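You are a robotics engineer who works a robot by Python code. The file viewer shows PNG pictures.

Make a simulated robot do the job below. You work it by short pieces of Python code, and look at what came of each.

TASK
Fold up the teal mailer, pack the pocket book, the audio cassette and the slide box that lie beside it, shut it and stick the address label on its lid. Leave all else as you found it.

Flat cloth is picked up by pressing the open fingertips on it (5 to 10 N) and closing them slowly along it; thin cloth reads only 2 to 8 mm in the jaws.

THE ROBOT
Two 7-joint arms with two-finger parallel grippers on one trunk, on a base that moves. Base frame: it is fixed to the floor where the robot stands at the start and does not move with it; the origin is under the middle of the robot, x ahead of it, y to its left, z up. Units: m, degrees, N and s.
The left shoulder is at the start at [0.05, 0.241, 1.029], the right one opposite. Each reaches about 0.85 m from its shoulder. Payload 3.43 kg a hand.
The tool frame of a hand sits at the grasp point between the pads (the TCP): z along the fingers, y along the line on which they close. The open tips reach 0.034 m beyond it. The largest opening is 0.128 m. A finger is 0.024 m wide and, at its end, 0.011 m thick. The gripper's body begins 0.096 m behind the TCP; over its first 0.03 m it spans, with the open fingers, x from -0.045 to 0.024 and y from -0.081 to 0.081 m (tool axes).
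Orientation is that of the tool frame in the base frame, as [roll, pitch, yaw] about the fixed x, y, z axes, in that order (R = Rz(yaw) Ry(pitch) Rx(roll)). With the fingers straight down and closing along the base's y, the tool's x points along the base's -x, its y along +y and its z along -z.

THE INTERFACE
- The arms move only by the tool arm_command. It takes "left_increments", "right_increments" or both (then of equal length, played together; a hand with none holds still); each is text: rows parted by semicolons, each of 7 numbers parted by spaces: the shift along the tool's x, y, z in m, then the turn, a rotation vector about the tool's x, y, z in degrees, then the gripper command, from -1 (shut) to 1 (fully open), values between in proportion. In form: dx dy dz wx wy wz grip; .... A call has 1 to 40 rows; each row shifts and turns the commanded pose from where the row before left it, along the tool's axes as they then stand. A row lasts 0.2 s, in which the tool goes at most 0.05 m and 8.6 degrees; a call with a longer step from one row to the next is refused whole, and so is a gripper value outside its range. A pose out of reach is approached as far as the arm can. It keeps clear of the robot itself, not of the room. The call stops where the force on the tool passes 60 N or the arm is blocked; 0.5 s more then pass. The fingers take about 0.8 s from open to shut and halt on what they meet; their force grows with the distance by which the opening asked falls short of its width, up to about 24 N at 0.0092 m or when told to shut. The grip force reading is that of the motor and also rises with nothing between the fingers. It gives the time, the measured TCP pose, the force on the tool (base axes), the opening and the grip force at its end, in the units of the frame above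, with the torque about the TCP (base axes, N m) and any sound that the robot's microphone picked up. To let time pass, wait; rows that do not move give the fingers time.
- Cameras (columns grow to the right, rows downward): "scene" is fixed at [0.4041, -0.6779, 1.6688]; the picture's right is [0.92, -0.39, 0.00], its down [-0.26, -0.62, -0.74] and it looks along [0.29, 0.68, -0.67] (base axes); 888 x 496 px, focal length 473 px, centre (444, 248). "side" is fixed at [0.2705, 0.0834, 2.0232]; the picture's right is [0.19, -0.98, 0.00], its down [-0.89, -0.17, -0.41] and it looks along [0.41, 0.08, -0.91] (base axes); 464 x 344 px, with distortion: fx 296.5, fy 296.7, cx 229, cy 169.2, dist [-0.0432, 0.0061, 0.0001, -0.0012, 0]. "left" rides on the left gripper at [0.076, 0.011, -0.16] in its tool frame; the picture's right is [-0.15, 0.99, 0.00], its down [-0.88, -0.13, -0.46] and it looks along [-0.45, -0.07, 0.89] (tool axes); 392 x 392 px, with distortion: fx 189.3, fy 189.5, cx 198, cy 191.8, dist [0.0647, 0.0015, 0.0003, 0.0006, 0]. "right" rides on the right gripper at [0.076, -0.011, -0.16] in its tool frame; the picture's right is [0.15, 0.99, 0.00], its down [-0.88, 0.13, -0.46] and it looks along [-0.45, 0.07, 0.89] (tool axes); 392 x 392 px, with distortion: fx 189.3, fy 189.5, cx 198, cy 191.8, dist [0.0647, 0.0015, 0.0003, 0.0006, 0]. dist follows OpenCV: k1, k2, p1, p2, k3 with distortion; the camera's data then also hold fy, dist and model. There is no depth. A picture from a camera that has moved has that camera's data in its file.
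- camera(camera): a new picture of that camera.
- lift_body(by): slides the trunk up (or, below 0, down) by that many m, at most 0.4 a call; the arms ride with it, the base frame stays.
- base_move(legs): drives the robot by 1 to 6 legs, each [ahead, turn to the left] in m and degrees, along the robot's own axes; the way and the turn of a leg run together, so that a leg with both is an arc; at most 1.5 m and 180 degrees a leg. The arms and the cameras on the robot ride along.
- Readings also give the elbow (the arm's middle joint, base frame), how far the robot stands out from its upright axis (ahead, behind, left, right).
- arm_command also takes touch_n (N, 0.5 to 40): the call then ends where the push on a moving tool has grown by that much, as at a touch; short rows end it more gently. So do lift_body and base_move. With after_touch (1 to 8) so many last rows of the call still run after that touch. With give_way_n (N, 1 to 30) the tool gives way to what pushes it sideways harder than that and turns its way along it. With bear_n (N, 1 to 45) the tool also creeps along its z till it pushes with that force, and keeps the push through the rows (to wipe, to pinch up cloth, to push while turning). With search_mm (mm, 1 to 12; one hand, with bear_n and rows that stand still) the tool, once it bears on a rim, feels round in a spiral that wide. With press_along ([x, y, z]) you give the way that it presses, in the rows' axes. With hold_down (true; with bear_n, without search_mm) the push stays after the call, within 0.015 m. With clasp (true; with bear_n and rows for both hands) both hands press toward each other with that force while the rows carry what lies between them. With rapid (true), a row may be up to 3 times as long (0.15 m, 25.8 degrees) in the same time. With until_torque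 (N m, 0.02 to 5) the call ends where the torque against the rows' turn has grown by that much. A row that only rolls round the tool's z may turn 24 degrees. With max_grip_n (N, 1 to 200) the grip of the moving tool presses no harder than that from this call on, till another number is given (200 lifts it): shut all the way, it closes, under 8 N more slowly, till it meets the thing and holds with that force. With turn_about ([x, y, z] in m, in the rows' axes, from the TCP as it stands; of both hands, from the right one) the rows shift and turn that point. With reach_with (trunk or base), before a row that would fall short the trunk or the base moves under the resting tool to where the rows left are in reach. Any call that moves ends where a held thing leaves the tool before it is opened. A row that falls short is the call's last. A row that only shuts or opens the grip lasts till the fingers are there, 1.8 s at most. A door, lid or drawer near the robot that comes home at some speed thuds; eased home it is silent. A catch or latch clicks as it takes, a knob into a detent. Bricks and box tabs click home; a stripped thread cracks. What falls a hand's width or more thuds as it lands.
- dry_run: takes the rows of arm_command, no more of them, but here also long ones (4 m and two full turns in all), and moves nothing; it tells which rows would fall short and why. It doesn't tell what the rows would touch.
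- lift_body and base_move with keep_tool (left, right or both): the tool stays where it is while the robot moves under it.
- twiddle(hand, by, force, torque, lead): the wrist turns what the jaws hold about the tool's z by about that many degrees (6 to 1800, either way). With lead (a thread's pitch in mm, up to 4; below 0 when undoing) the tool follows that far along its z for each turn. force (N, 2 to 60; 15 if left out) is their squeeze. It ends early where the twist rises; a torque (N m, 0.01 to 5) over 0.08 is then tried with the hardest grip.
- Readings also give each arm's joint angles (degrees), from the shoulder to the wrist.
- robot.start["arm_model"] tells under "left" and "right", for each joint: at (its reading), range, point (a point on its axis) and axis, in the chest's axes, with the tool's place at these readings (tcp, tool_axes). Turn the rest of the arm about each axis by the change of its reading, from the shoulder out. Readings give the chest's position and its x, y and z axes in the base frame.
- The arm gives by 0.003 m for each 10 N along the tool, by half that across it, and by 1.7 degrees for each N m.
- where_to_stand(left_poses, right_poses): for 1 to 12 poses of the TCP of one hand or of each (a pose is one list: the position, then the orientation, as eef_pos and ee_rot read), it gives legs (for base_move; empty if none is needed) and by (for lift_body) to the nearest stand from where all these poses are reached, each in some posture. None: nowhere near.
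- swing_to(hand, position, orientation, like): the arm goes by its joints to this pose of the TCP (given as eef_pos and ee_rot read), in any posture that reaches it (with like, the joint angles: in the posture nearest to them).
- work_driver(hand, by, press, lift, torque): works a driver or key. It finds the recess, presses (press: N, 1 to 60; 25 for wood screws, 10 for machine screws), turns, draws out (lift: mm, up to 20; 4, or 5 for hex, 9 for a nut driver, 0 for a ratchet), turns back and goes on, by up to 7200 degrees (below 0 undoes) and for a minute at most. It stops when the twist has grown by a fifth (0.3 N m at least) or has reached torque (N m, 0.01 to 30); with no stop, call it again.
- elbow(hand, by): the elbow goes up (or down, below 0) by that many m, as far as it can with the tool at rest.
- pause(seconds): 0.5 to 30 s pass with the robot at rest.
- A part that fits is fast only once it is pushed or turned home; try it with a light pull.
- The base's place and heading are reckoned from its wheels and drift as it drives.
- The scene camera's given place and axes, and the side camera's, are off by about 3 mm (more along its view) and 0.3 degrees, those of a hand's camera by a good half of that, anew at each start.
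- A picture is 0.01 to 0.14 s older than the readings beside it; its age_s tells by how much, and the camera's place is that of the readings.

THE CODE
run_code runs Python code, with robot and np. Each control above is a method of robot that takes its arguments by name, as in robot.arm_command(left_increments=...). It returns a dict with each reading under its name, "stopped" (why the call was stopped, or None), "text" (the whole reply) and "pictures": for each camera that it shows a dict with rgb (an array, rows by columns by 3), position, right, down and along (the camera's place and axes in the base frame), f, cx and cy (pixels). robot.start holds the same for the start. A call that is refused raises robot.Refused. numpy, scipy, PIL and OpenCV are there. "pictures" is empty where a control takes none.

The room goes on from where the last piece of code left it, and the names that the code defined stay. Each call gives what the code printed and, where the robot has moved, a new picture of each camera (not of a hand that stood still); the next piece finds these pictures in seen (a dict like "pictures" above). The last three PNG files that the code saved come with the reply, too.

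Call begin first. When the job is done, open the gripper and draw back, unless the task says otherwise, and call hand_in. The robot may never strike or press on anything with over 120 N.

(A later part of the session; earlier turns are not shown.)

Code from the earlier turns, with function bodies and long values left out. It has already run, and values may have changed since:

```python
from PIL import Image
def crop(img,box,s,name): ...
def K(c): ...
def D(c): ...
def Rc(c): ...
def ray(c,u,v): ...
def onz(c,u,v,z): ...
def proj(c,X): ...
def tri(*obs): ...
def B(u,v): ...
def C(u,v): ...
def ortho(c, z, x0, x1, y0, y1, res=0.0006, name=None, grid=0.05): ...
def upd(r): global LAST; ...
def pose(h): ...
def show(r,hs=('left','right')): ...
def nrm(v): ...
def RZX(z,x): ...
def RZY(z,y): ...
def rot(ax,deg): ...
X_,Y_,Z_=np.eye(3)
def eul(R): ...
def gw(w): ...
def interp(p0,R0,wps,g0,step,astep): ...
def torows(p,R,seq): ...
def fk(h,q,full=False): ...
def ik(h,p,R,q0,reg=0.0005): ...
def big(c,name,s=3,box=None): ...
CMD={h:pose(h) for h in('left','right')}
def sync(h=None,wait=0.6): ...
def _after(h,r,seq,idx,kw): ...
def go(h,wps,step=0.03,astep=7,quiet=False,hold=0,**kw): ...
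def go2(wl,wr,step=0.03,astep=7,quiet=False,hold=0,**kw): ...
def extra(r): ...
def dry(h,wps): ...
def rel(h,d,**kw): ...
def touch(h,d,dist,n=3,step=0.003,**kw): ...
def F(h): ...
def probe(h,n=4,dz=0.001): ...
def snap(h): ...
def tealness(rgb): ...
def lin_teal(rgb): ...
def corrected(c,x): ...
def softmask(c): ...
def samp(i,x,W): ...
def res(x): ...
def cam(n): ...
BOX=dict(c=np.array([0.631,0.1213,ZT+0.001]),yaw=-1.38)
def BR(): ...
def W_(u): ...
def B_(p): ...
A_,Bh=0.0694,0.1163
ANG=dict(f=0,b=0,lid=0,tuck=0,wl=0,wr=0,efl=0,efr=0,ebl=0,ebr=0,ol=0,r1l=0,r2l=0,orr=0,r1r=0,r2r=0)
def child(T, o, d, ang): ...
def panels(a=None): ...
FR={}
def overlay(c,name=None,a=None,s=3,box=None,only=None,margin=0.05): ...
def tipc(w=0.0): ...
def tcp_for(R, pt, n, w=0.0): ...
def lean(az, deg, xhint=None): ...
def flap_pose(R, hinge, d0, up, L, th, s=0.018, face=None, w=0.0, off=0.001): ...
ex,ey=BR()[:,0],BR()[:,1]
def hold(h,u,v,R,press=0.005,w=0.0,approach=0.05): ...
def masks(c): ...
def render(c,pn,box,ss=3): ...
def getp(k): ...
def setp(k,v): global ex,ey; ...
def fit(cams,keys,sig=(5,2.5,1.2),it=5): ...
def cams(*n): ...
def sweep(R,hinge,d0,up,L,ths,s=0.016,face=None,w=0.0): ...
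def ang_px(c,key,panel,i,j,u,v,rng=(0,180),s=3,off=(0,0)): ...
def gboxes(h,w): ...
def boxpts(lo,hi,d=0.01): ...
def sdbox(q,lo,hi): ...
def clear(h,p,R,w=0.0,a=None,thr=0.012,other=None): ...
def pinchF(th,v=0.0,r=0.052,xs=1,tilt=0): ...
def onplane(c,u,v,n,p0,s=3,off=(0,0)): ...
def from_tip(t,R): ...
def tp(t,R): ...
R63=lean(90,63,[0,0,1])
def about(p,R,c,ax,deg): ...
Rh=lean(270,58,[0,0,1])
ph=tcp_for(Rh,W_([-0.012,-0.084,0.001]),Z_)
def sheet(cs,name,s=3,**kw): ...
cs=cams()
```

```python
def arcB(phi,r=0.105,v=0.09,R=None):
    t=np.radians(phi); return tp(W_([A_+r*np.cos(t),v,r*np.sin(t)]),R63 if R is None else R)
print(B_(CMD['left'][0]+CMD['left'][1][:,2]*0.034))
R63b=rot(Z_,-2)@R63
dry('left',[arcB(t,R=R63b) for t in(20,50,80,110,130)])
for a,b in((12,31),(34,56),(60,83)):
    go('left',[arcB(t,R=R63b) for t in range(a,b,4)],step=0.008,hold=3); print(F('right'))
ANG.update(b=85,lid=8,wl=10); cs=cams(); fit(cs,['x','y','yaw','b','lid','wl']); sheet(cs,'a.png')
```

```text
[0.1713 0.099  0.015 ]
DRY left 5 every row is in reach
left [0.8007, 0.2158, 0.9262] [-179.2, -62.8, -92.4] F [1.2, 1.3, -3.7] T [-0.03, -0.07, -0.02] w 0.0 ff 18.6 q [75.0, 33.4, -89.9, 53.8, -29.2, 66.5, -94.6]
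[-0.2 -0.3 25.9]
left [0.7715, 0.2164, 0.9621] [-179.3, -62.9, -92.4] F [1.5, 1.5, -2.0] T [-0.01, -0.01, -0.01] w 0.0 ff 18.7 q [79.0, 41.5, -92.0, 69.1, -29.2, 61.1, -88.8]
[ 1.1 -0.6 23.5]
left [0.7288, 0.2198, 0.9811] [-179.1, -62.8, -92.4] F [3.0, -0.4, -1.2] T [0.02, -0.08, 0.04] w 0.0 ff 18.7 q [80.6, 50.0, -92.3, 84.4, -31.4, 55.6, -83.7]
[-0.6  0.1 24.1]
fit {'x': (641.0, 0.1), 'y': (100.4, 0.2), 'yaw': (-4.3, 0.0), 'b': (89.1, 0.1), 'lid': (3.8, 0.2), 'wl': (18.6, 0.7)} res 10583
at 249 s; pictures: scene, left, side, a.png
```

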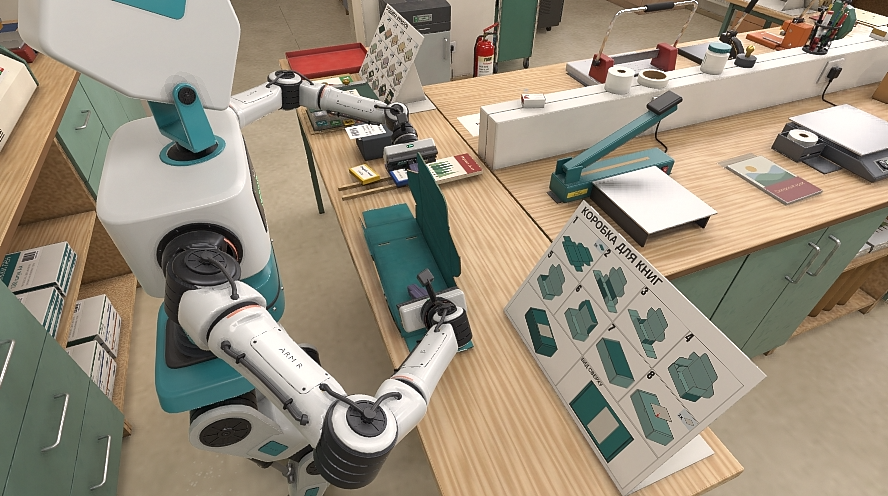

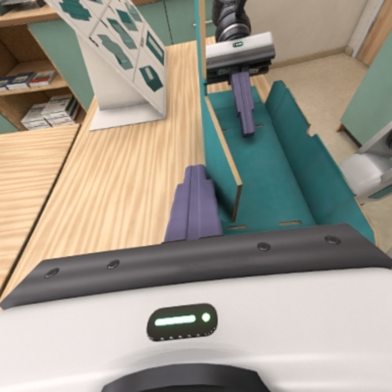

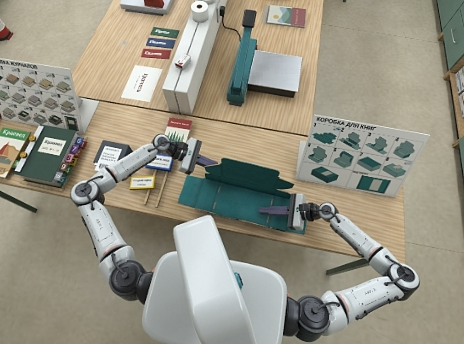

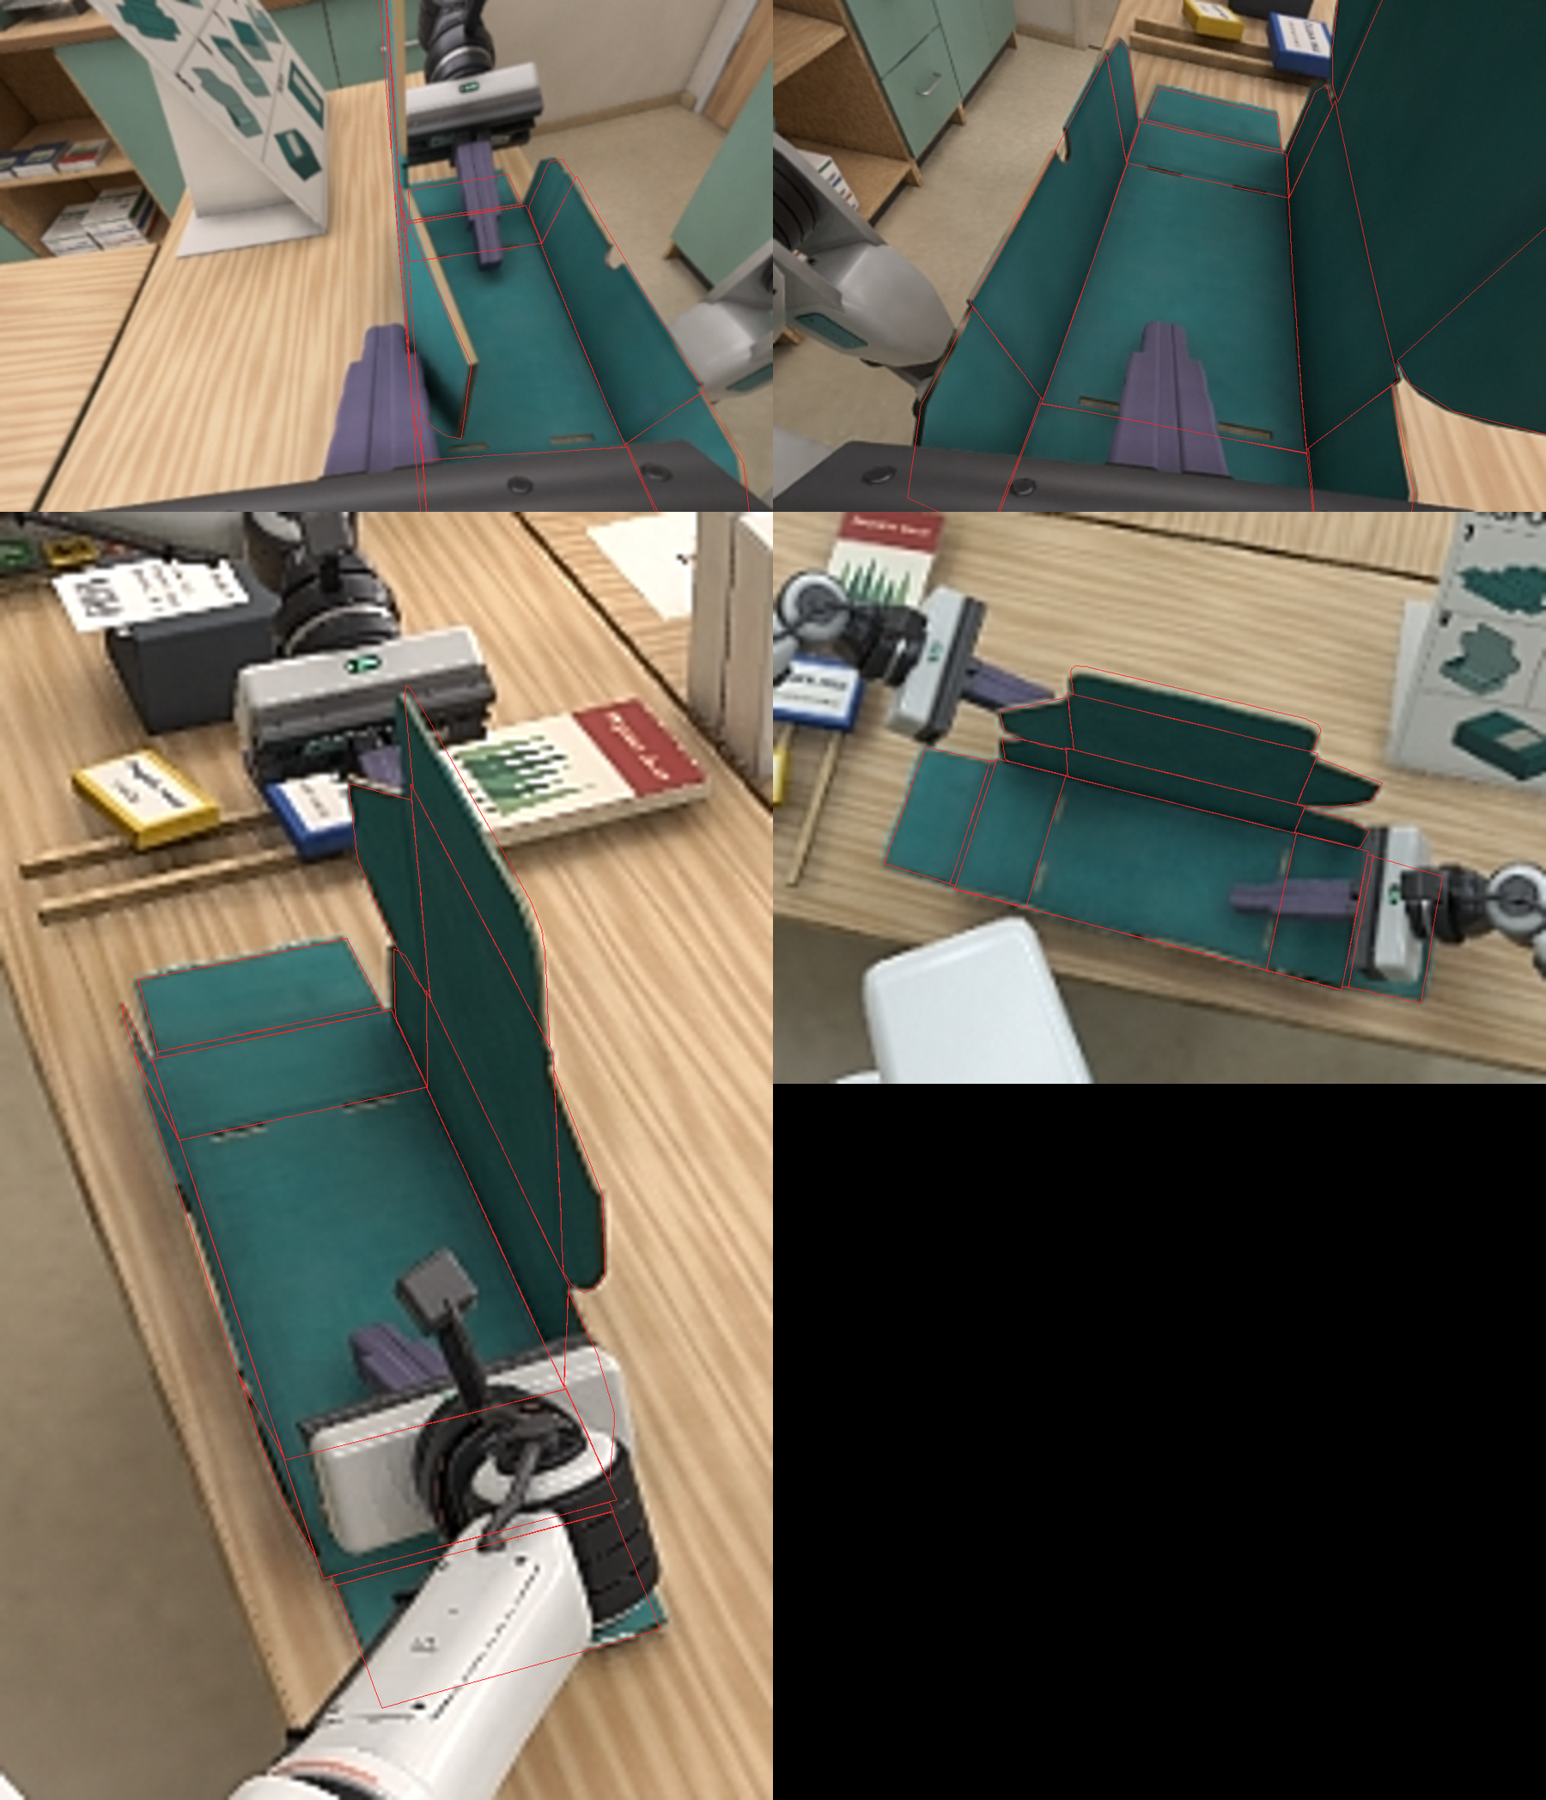

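```python
pR,RR=pose('right')
for b in(100,115,122,128): print(b,clear('right',pR,RR,0,dict(b=b,lid=5),thr=0.012))
Rb=lean(90+BOX['yaw']-5,63,[0,0,1])
def pushB(b,lid=4,d=0.032,v=0.09):
    panels(dict(b=b,lid=lid)); Rl,tl=FR['lid']; n=-Rl[:,2]
    return tcp_for(Rb,tl+Rl@np.array([d,v,-0.0013]),n),Rb
print(pushB(89)[0],CMD['left'][0])
print(clear('left',*pushB(122),0,dict(b=122,lid=4,wl=5),other=(pR,RR,0)))
go('left',[pushB(b) for b in range(90,111,4)],step=0.008,hold=3); print(F('right'))
ANG.update(b=110,lid=4,wl=8); cs=cams(); fit(cs,['x','y','yaw','b','lid','wl'],sig=(3,1.2)); sheet(cs,'a.png')
```

```text
100 ['floor/tip-1:2', 'table/tip1:3', 'table/tip-1:3']
115 ['floor/tip-1:2', 'wr/body:11', 'table/tip1:3', 'table/tip-1:3']
122 ['floor/tip-1:2', 'wr/body:8', 'table/tip1:3', 'table/tip-1:3']
128 ['floor/tip-1:2', 'wr/fin1:2', 'table/tip1:3', 'table/tip-1:3']
[0.7331 0.214  0.9782] [0.7291 0.2192 0.9795]
['lid/tip1:1', 'wl/tip1:4']
left [0.6963, 0.2174, 0.9782] [-179.5, -63.0, -99.4] F [3.2, -0.4, 0.5] T [0.0, -0.08, 0.08] w 0.0 ff 18.8 q [81.9, 50.2, -94.1, 85.8, -29.7, 60.9, -87.5]
[-0.8  0.7 23. ]
fit {'x': (641.9, 0.1), 'y': (101.3, 0.1), 'yaw': (-5.0, 0.0), 'b': (109.9, 0.1), 'lid': (3.8, 0.1), 'wl': (23.6, 1.2)} res 15825
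at 252 s; pictures: scene, left, side, a.png
```

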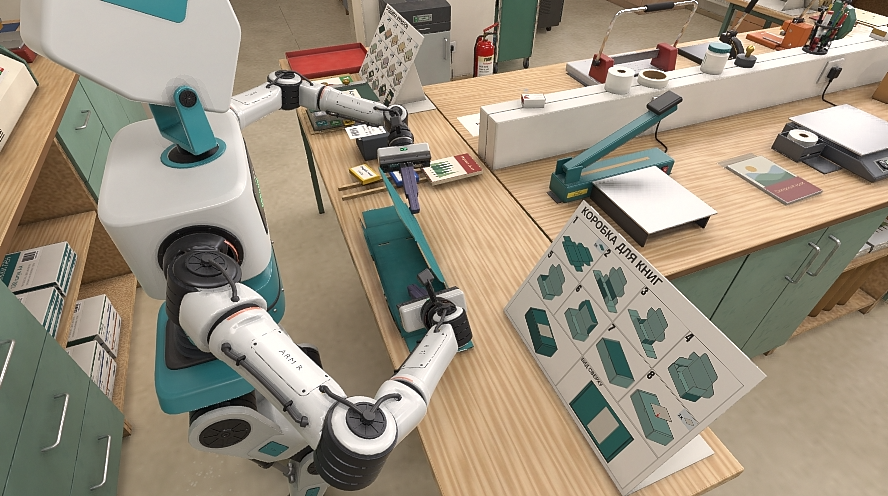

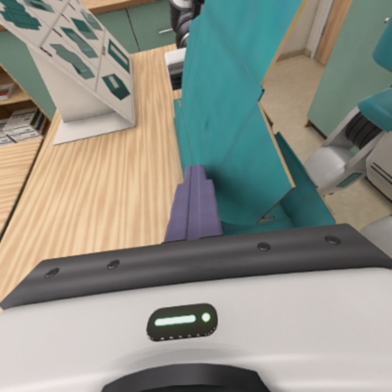

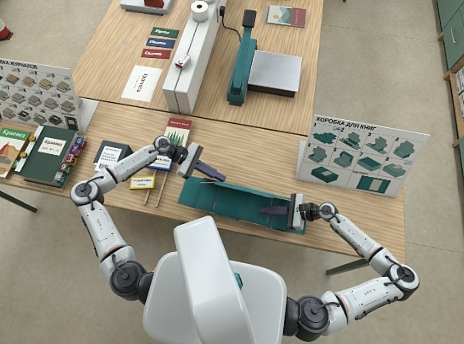

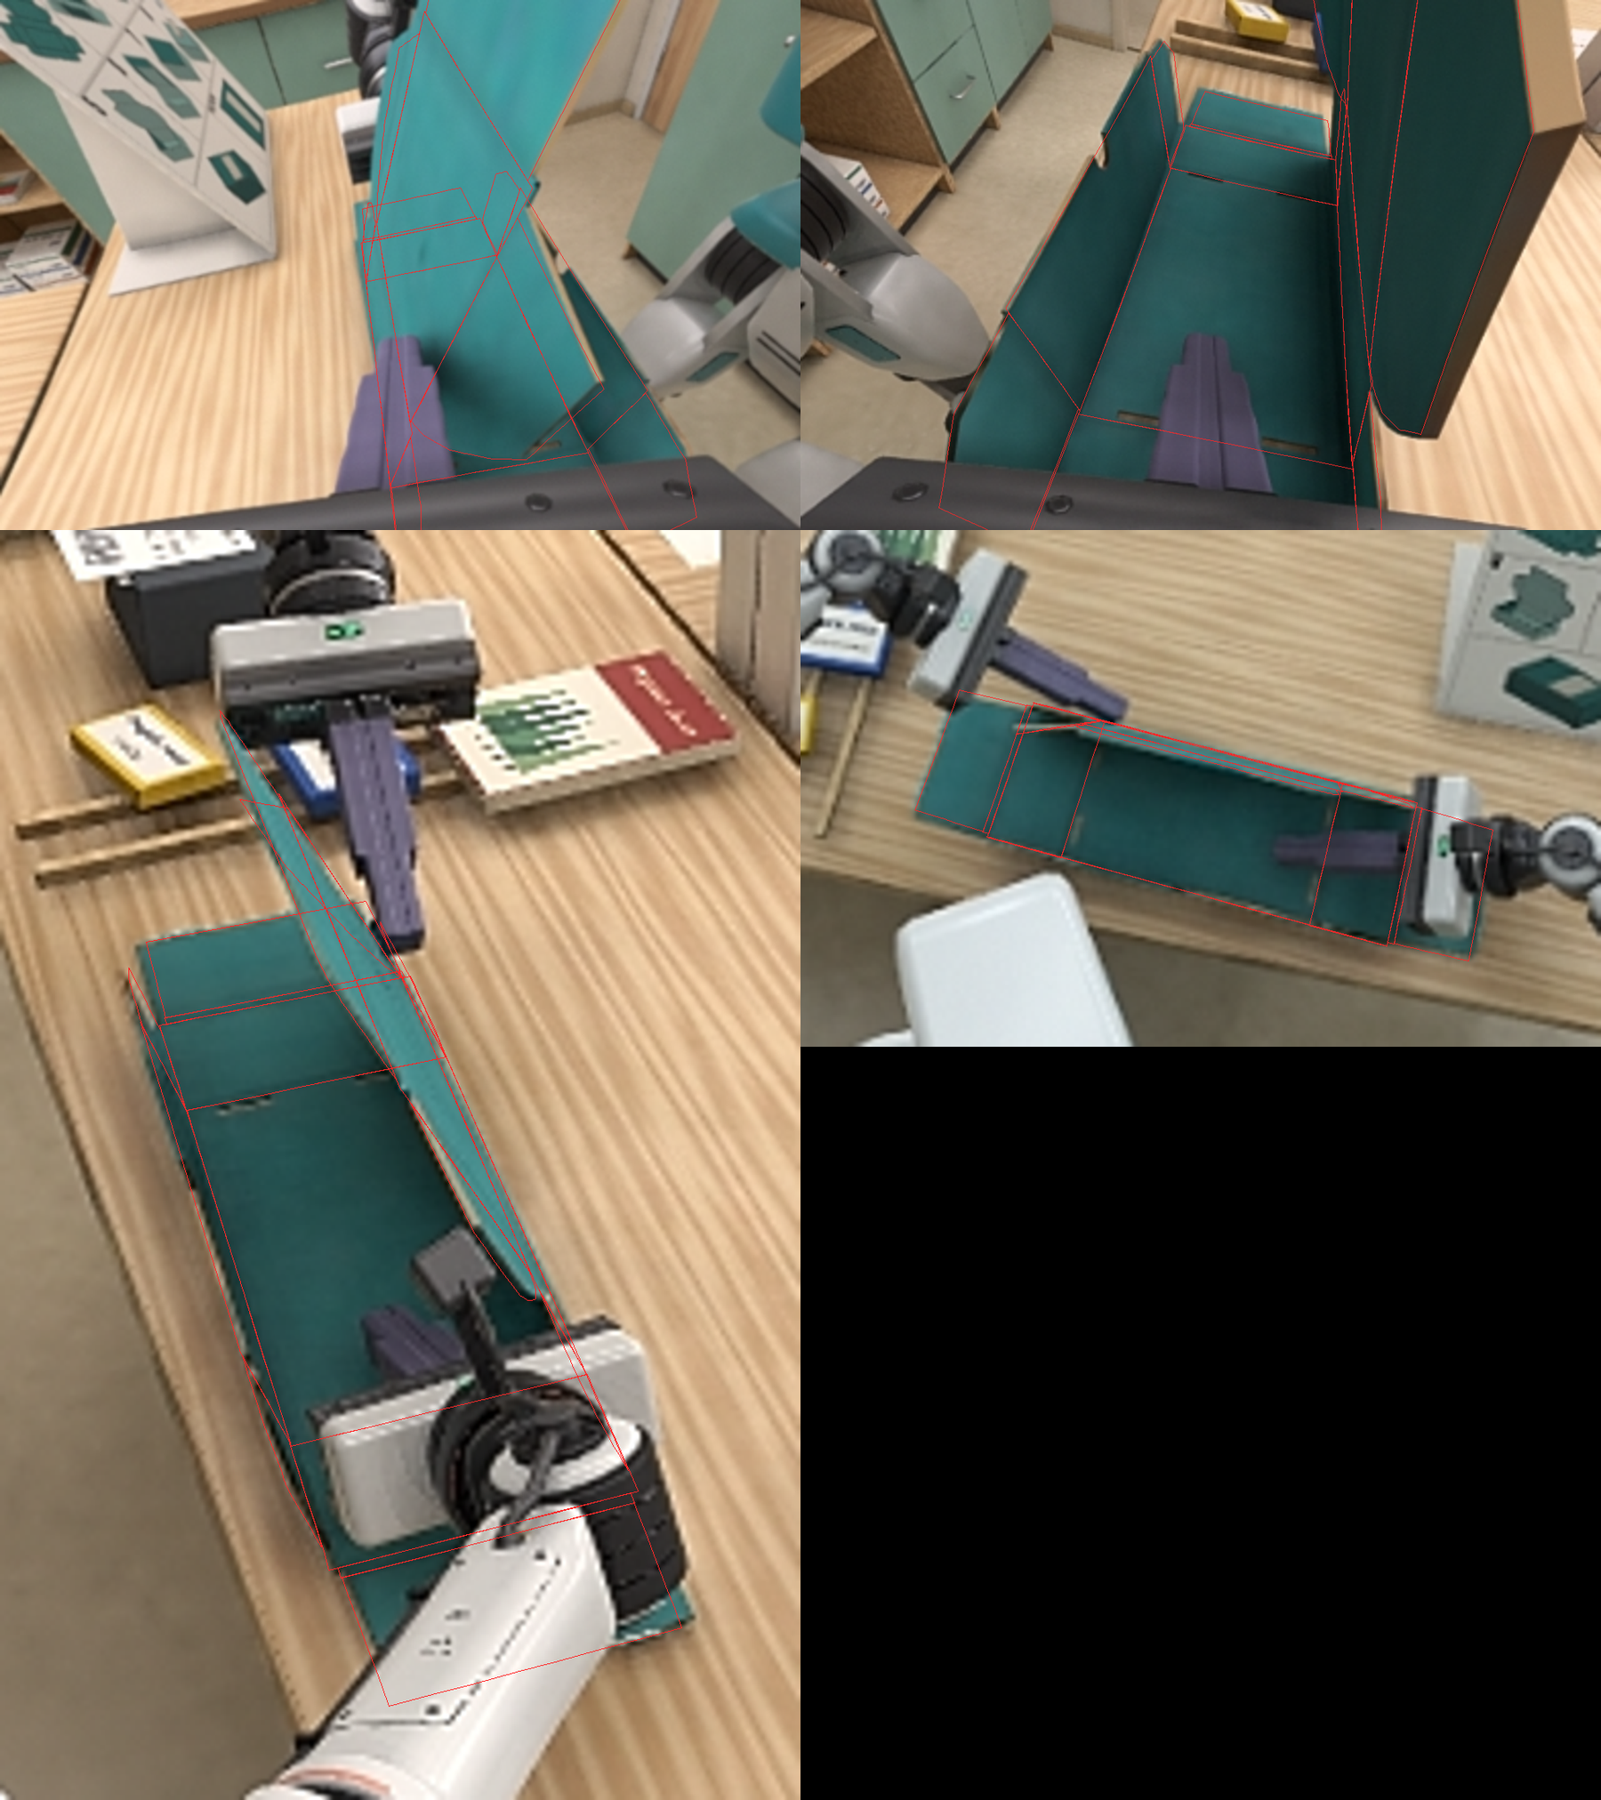

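```python
setp('yaw',-4.6)
go('left',[pushB(b) for b in (114,118,122)],step=0.008,hold=3); print(F('right'))
print(robot.pause(seconds=4)['left_force'])
go('left',[pushB(b) for b in range(116,69,-6)],step=0.01,hold=3)
ANG.update(b=88,lid=4,wl=20); cs=cams(); fit(cs,['x','y','yaw','b','lid','wl','f'],sig=(3,1.2)); sheet(cs,'a.png')
```

```text
left [0.6785, 0.2185, 0.969] [-179.7, -62.9, -99.3] F [2.2, -2.6, -0.4] T [-0.05, -0.08, 0.12] w 0.0 ff 18.9 q [80.7, 52.7, -94.3, 90.1, -30.5, 58.7, -87.5]
[ 0.3  0.3 24.1]
[0.7, -1.3, 0.9]
left [0.7611, 0.2132, 0.9708] [-179.9, -62.9, -99.2] F [0.5, -0.3, 0.3] T [-0.02, 0.0, -0.02] w 0.0 ff 19.0 q [81.1, 37.9, -93.3, 63.5, -27.5, 70.0, -92.3]
fit {'x': (641.1, 0.1), 'y': (99.7, 0.2), 'yaw': (-3.6, 0.0), 'b': (93.0, 0.1), 'lid': (-0.7, 0.2), 'wl': (14.1, 0.8), 'f': (75.1, 0.2)} res 15087
at 261 s; pictures: scene, left, side, a.png
```

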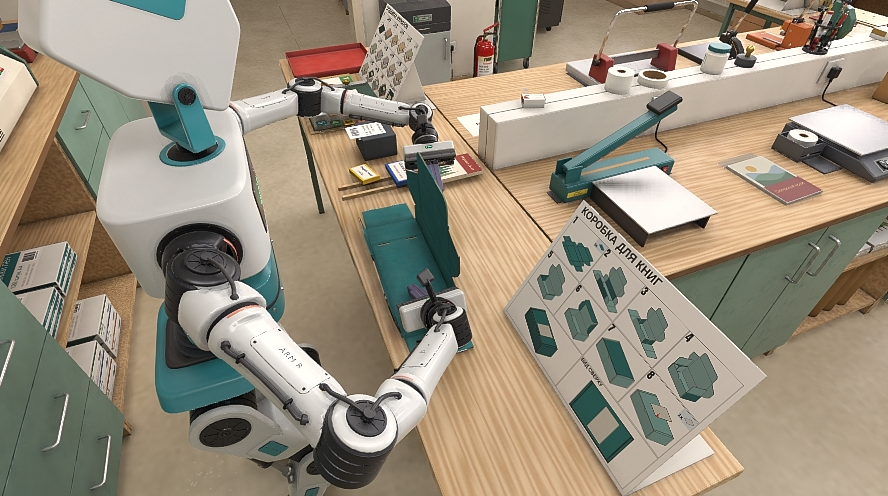

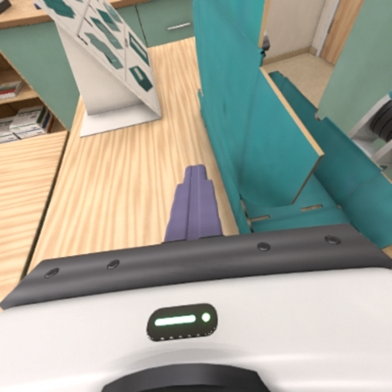

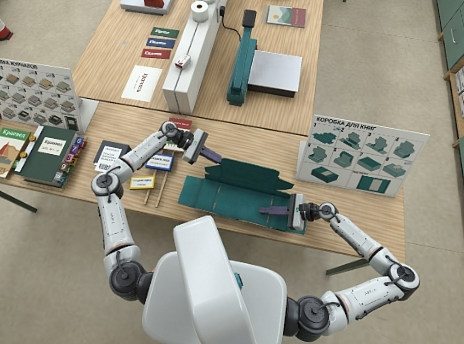

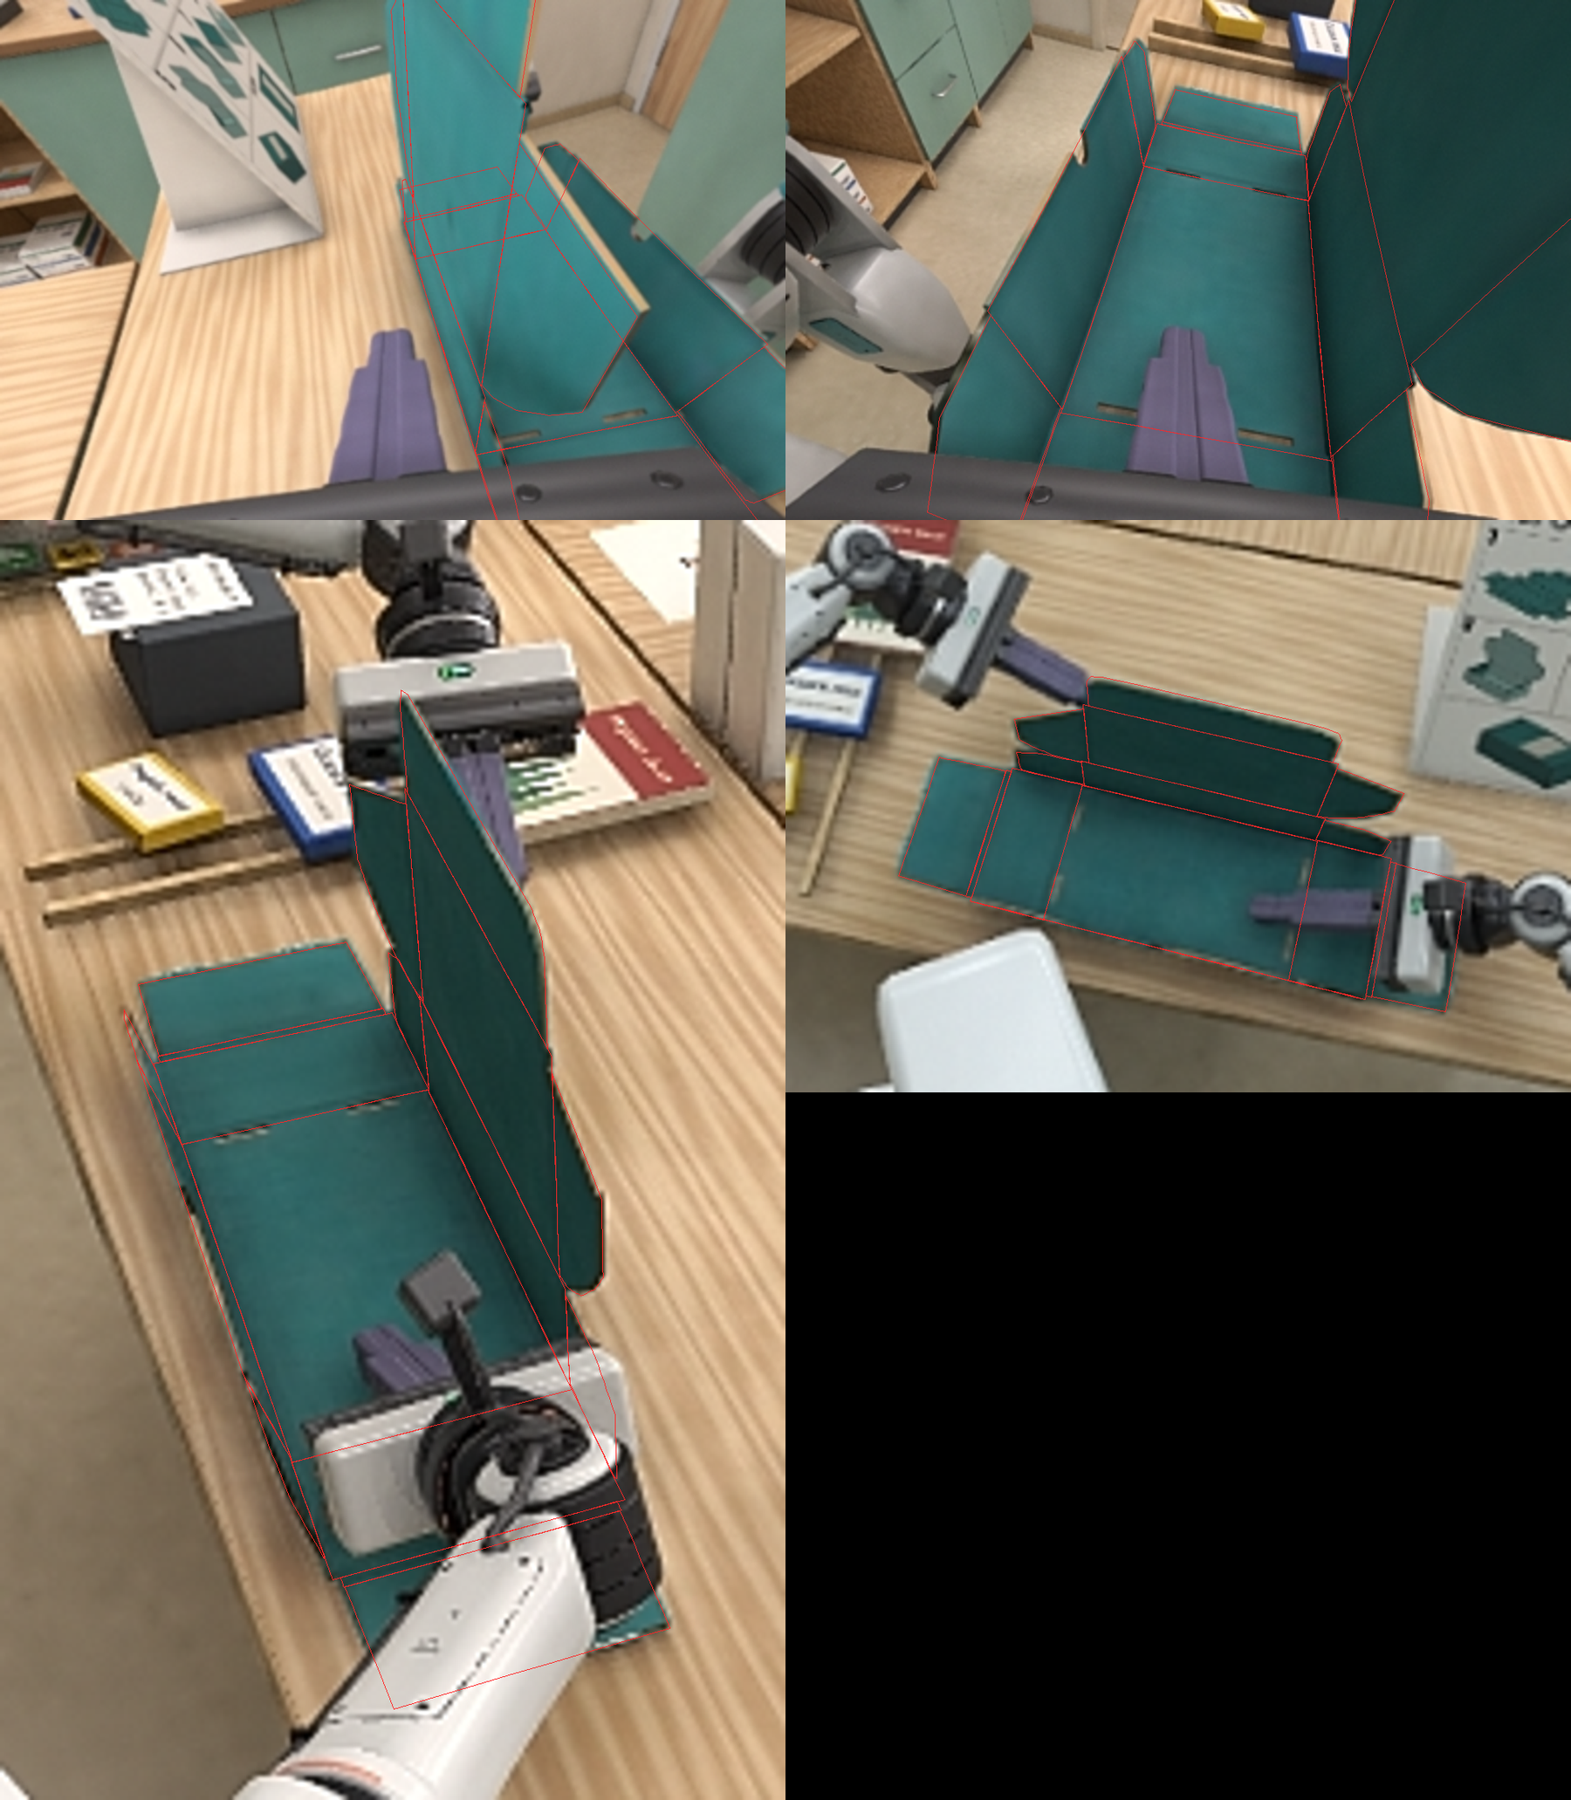

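```python
ANG.update(b=92.5,lid=0,wl=15,f=75)
def push(panel,key,R,th,x,y,extra=None,off=0.0013,side=-1):
    panels({key:th,**(extra or {})}); Rl,tl=FR[panel]; n=side*Rl[:,2]
    return tcp_for(R,tl+Rl@np.array([x,y,side*off]),n),R
Rf=lean(165+BOX['yaw'],22,ex)
pR,RR=pose('right')
print(clear('right',pR,RR,0,dict(f=120),thr=0.012))
for t in(75,100,118): print(clear('left',*push('f','f',Rf,t,0.046,-0.028),0,dict(f=t),other=(pR,RR,0)))
p0=push('f','f',Rf,62,0.046,-0.028)[0]; print(B_(p0))
wp=[([0.75,0.36,1.0],lean(85,55,[0,0,1])),([0.62,0.38,1.05],lean(100,25,[1,-1,0])),([0.55,0.2,1.02],Rf),(p0+[-0.005,0,0.05],Rf),(p0,Rf)]
r=dry('left',wp)
if 'every' in r['text']:
    go('left',wp,quiet=True,hold=2)
    go('left',[push('f','f',Rf,t,0.046,-0.028) for t in range(68,119,5)],step=0.008,hold=3); print(F('right'))
    overlay(cam('right'),'b.png',dict(f=118))
    print(robot.pause(seconds=4)['left_force'])
    go('left',[push('f','f',Rf,t,0.046,-0.028) for t in range(110,69,-8)],step=0.01,hold=3)
    ANG['f']=88; cs=cams(); fit(cs,['x','y','yaw','b','f'],sig=(3,1.2)); sheet(cs,'a.png')
```

```text
['floor/tip-1:2', 'f/fin-1:9', 'efr/fin-1:9', 'table/tip1:3', 'table/tip-1:3']
['f/tip1:0']
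['f/tip1:1']
['f/tip-1:1']
[-0.1145  0.0313  0.0662]
DRY left 9 every row is in reach
left [0.5742, 0.1348, 0.9375] [173.8, -20.9, -1.2] F [-3.5, -0.5, 1.1] T [0.03, 0.11, -0.01] w 0.0 ff 19.6 q [112.2, 16.7, -113.0, 129.4, -106.7, 65.7, 114.6]
[-0.5  0.2 24. ]
[-3.0, -1.3, 0.1]
left [0.534, 0.1374, 0.9319] [173.7, -21.1, -1.2] F [-0.2, -0.9, -0.2] T [0.01, 0.01, -0.02] w 0.0 ff 18.9 q [111.3, 14.1, -111.9, 135.9, -109.7, 69.2, 124.1]
fit {'x': (642.3, 0.1), 'y': (100.0, 0.2), 'yaw': (-3.6, 0.0), 'b': (93.5, 0.1), 'f': (86.3, 0.2)} res 3173
at 276 s; pictures: scene, left, side, b.png, a.png
```

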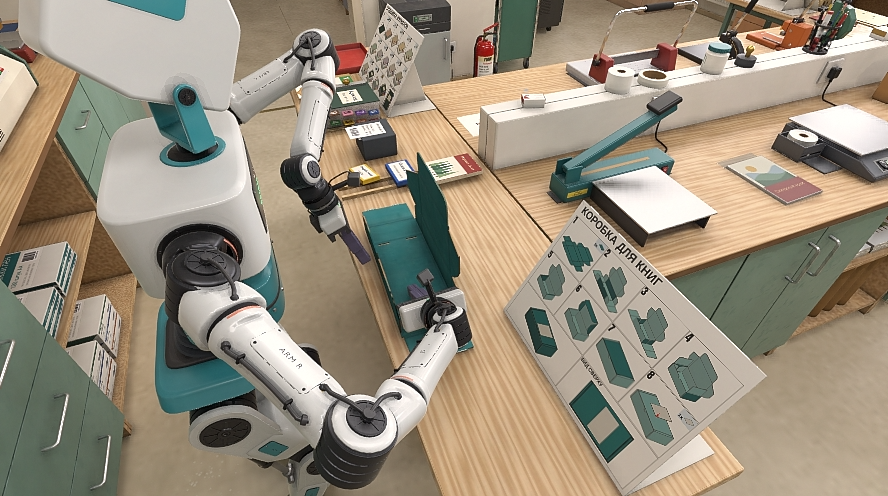

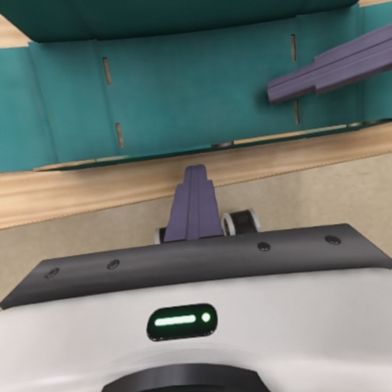

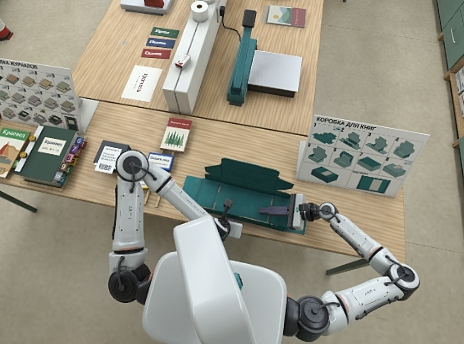

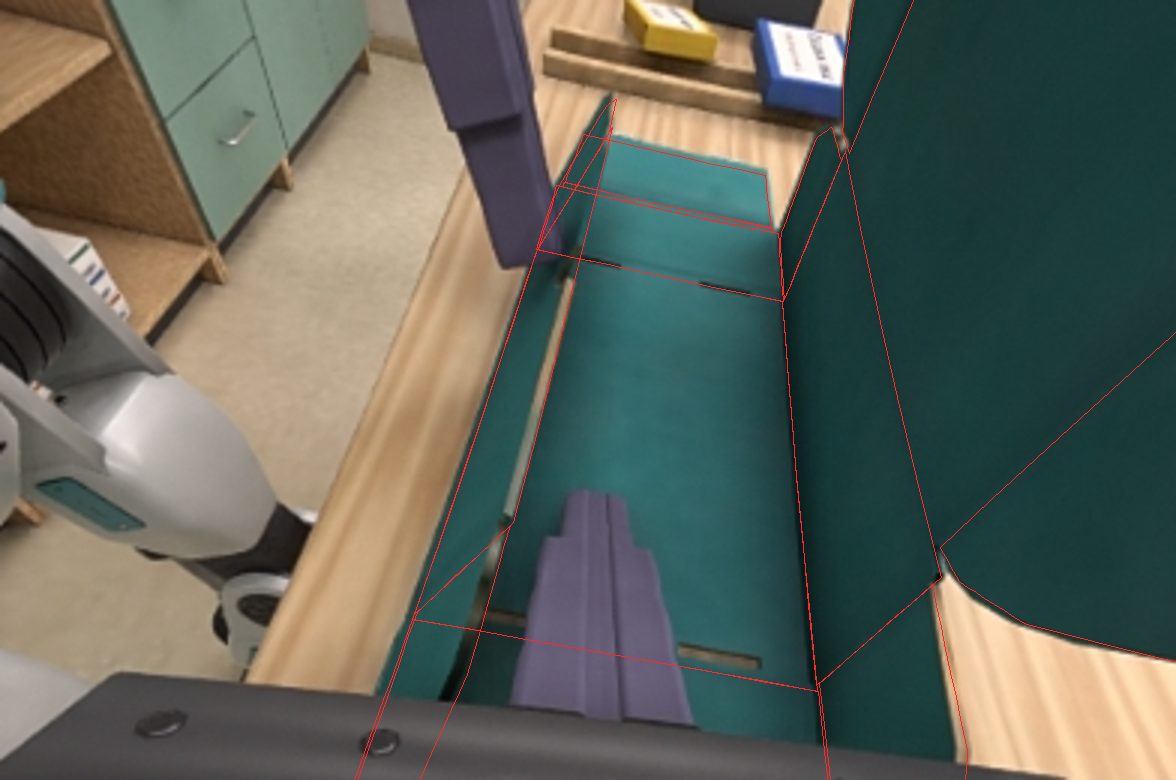

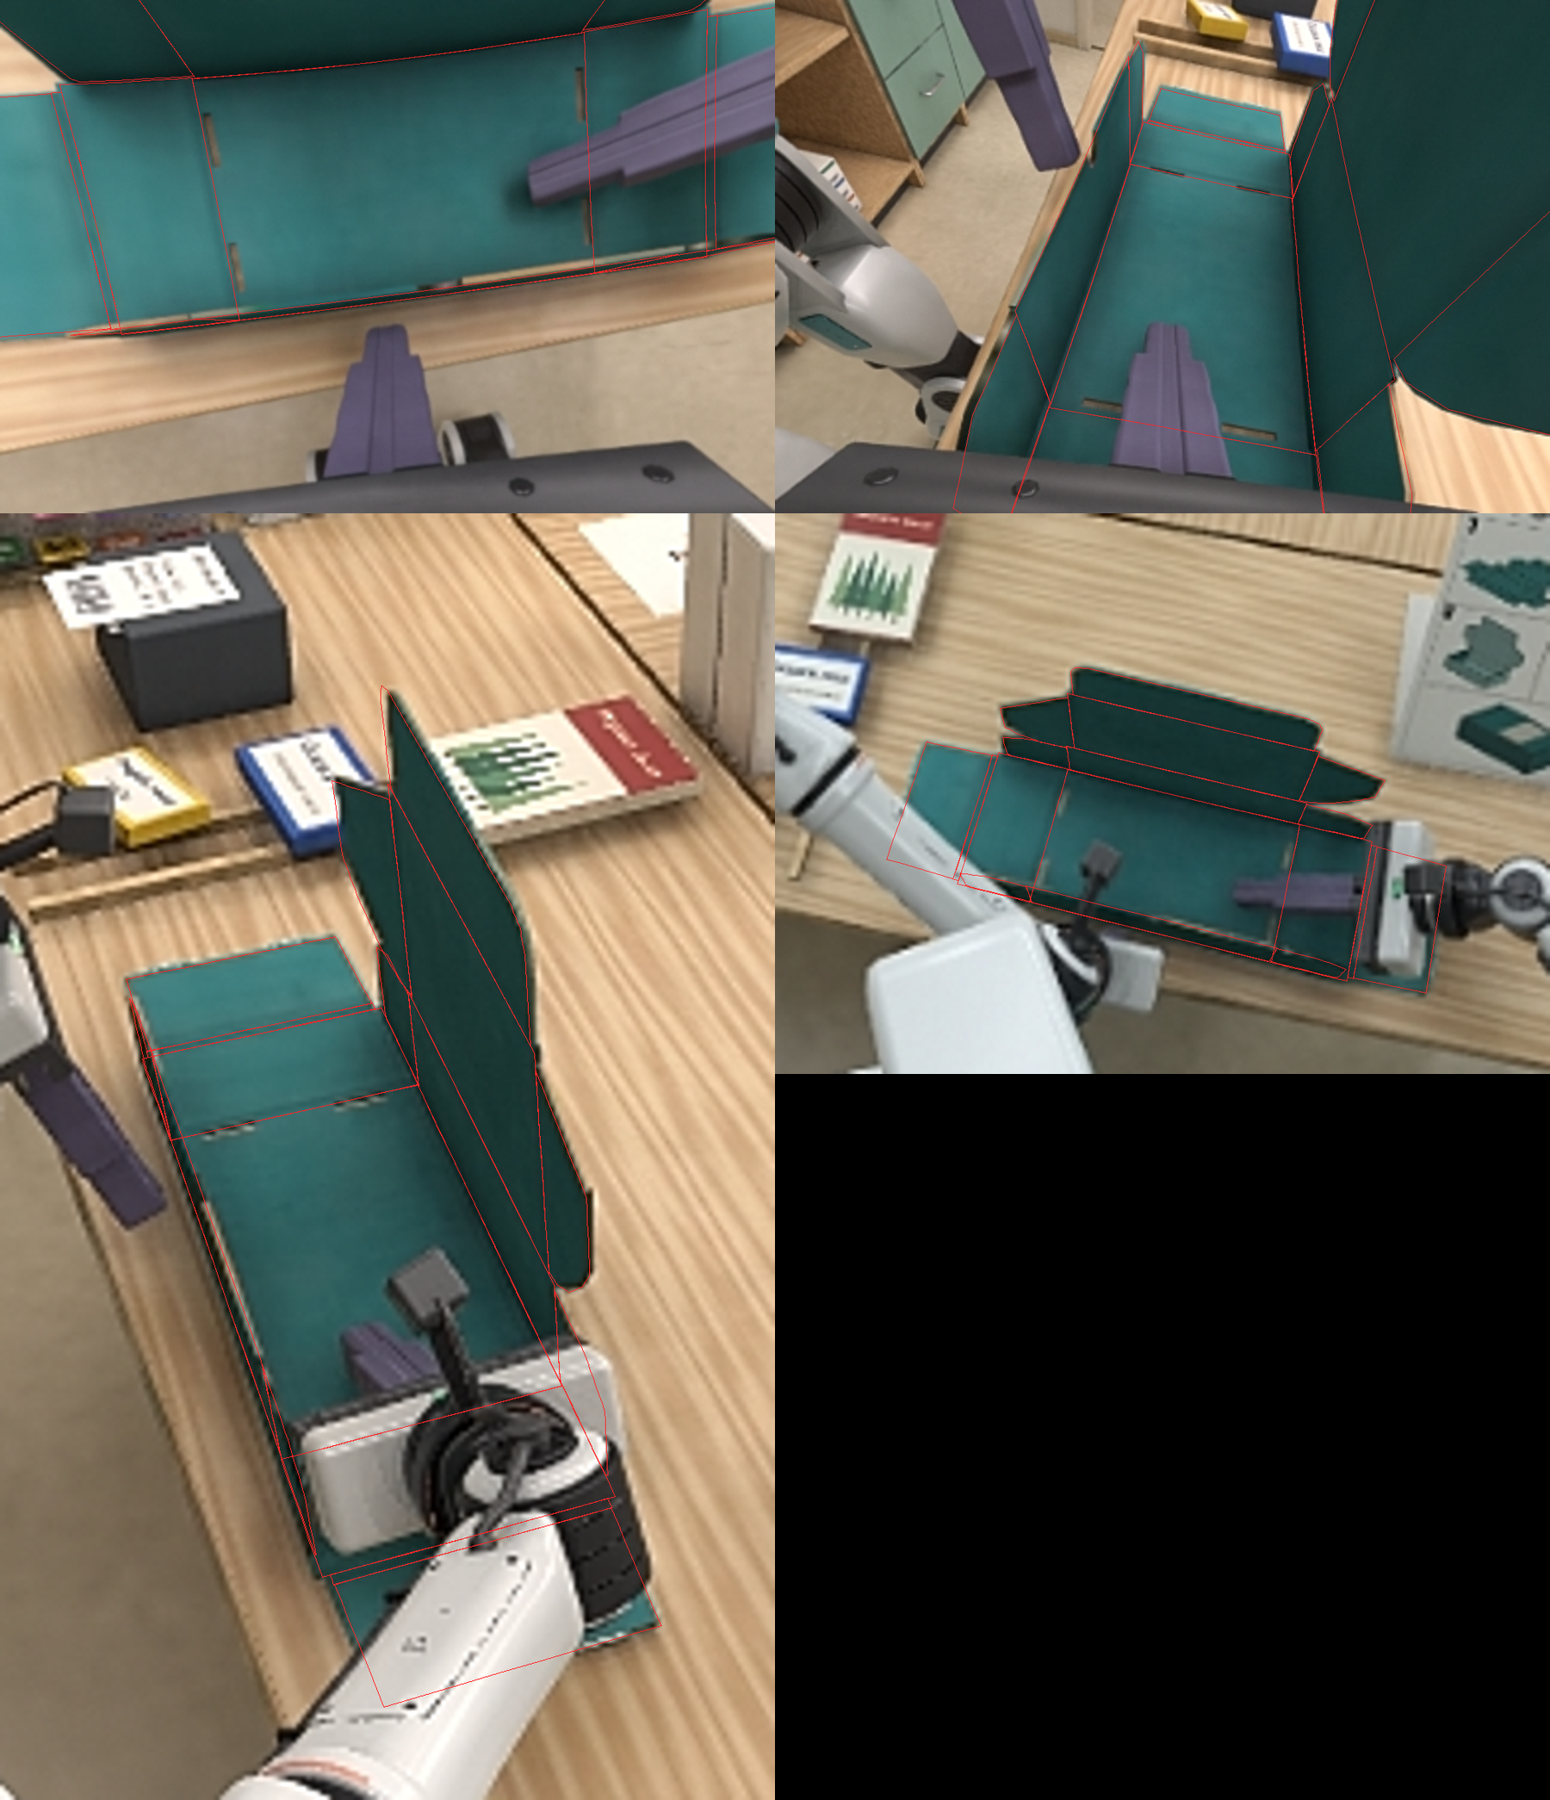

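```python
print(ang_px(cs[0],'f','f',1,2,560*1176/775,273*1176/775))
ANG.update(f=88,b=93)
def pinch(panel,a,x,y,tilt=0,xhint=Z_):
    # tool z against the panel's x axis (toward its hinge), tilted in the panel's plane; tip centre at (x,y)
    panels(a); Rl,tl=FR[panel]; z=-(Rl@rot(Z_,tilt))[:,0]; R=RZY(z,Rl[:,2])
    if R[:,0]@np.array(xhint)<0: R=RZY(z,-Rl[:,2])
    return tp(tl+Rl@np.array([x,y,0]),R)
p,R=pinch('wl',{},0.014,-0.07,-28); print(p,R)
a1=dict(b=83,lid=-4,wl=-18); p1,R1=pinch('wl',a1,0.014,-0.07,-28)
print(clear('left',p,R,0.03),clear('left',p1,R1,0.003,a1))
wp=[([0.55,0.22,1.02],Rf),([0.60,0.37,1.06],lean(100,30,[1,-1,0]),gw(0.035)),(p-R[:,2]*0.075,R)]
r=dry('left',wp+[(p,R),(p1,R1)])
if 'every' in r['text']:
    go('left',wp,quiet=True,hold=2); overlay(cam('left'),'a.png')
```

```text
(np.float64(86.0), np.float64(0.40759713902164796))
[0.7015 0.2459 1.0154] [[ 0.0463 -0.979   0.1983]
 [-0.4573 -0.1973 -0.8671]
 [ 0.8881 -0.0506 -0.4569]]
[] ['lid/tip1:8', 'wl/tip-1:1']
DRY left 10 every row is in reach
at 281 s; pictures: scene, left, side, a.png
```

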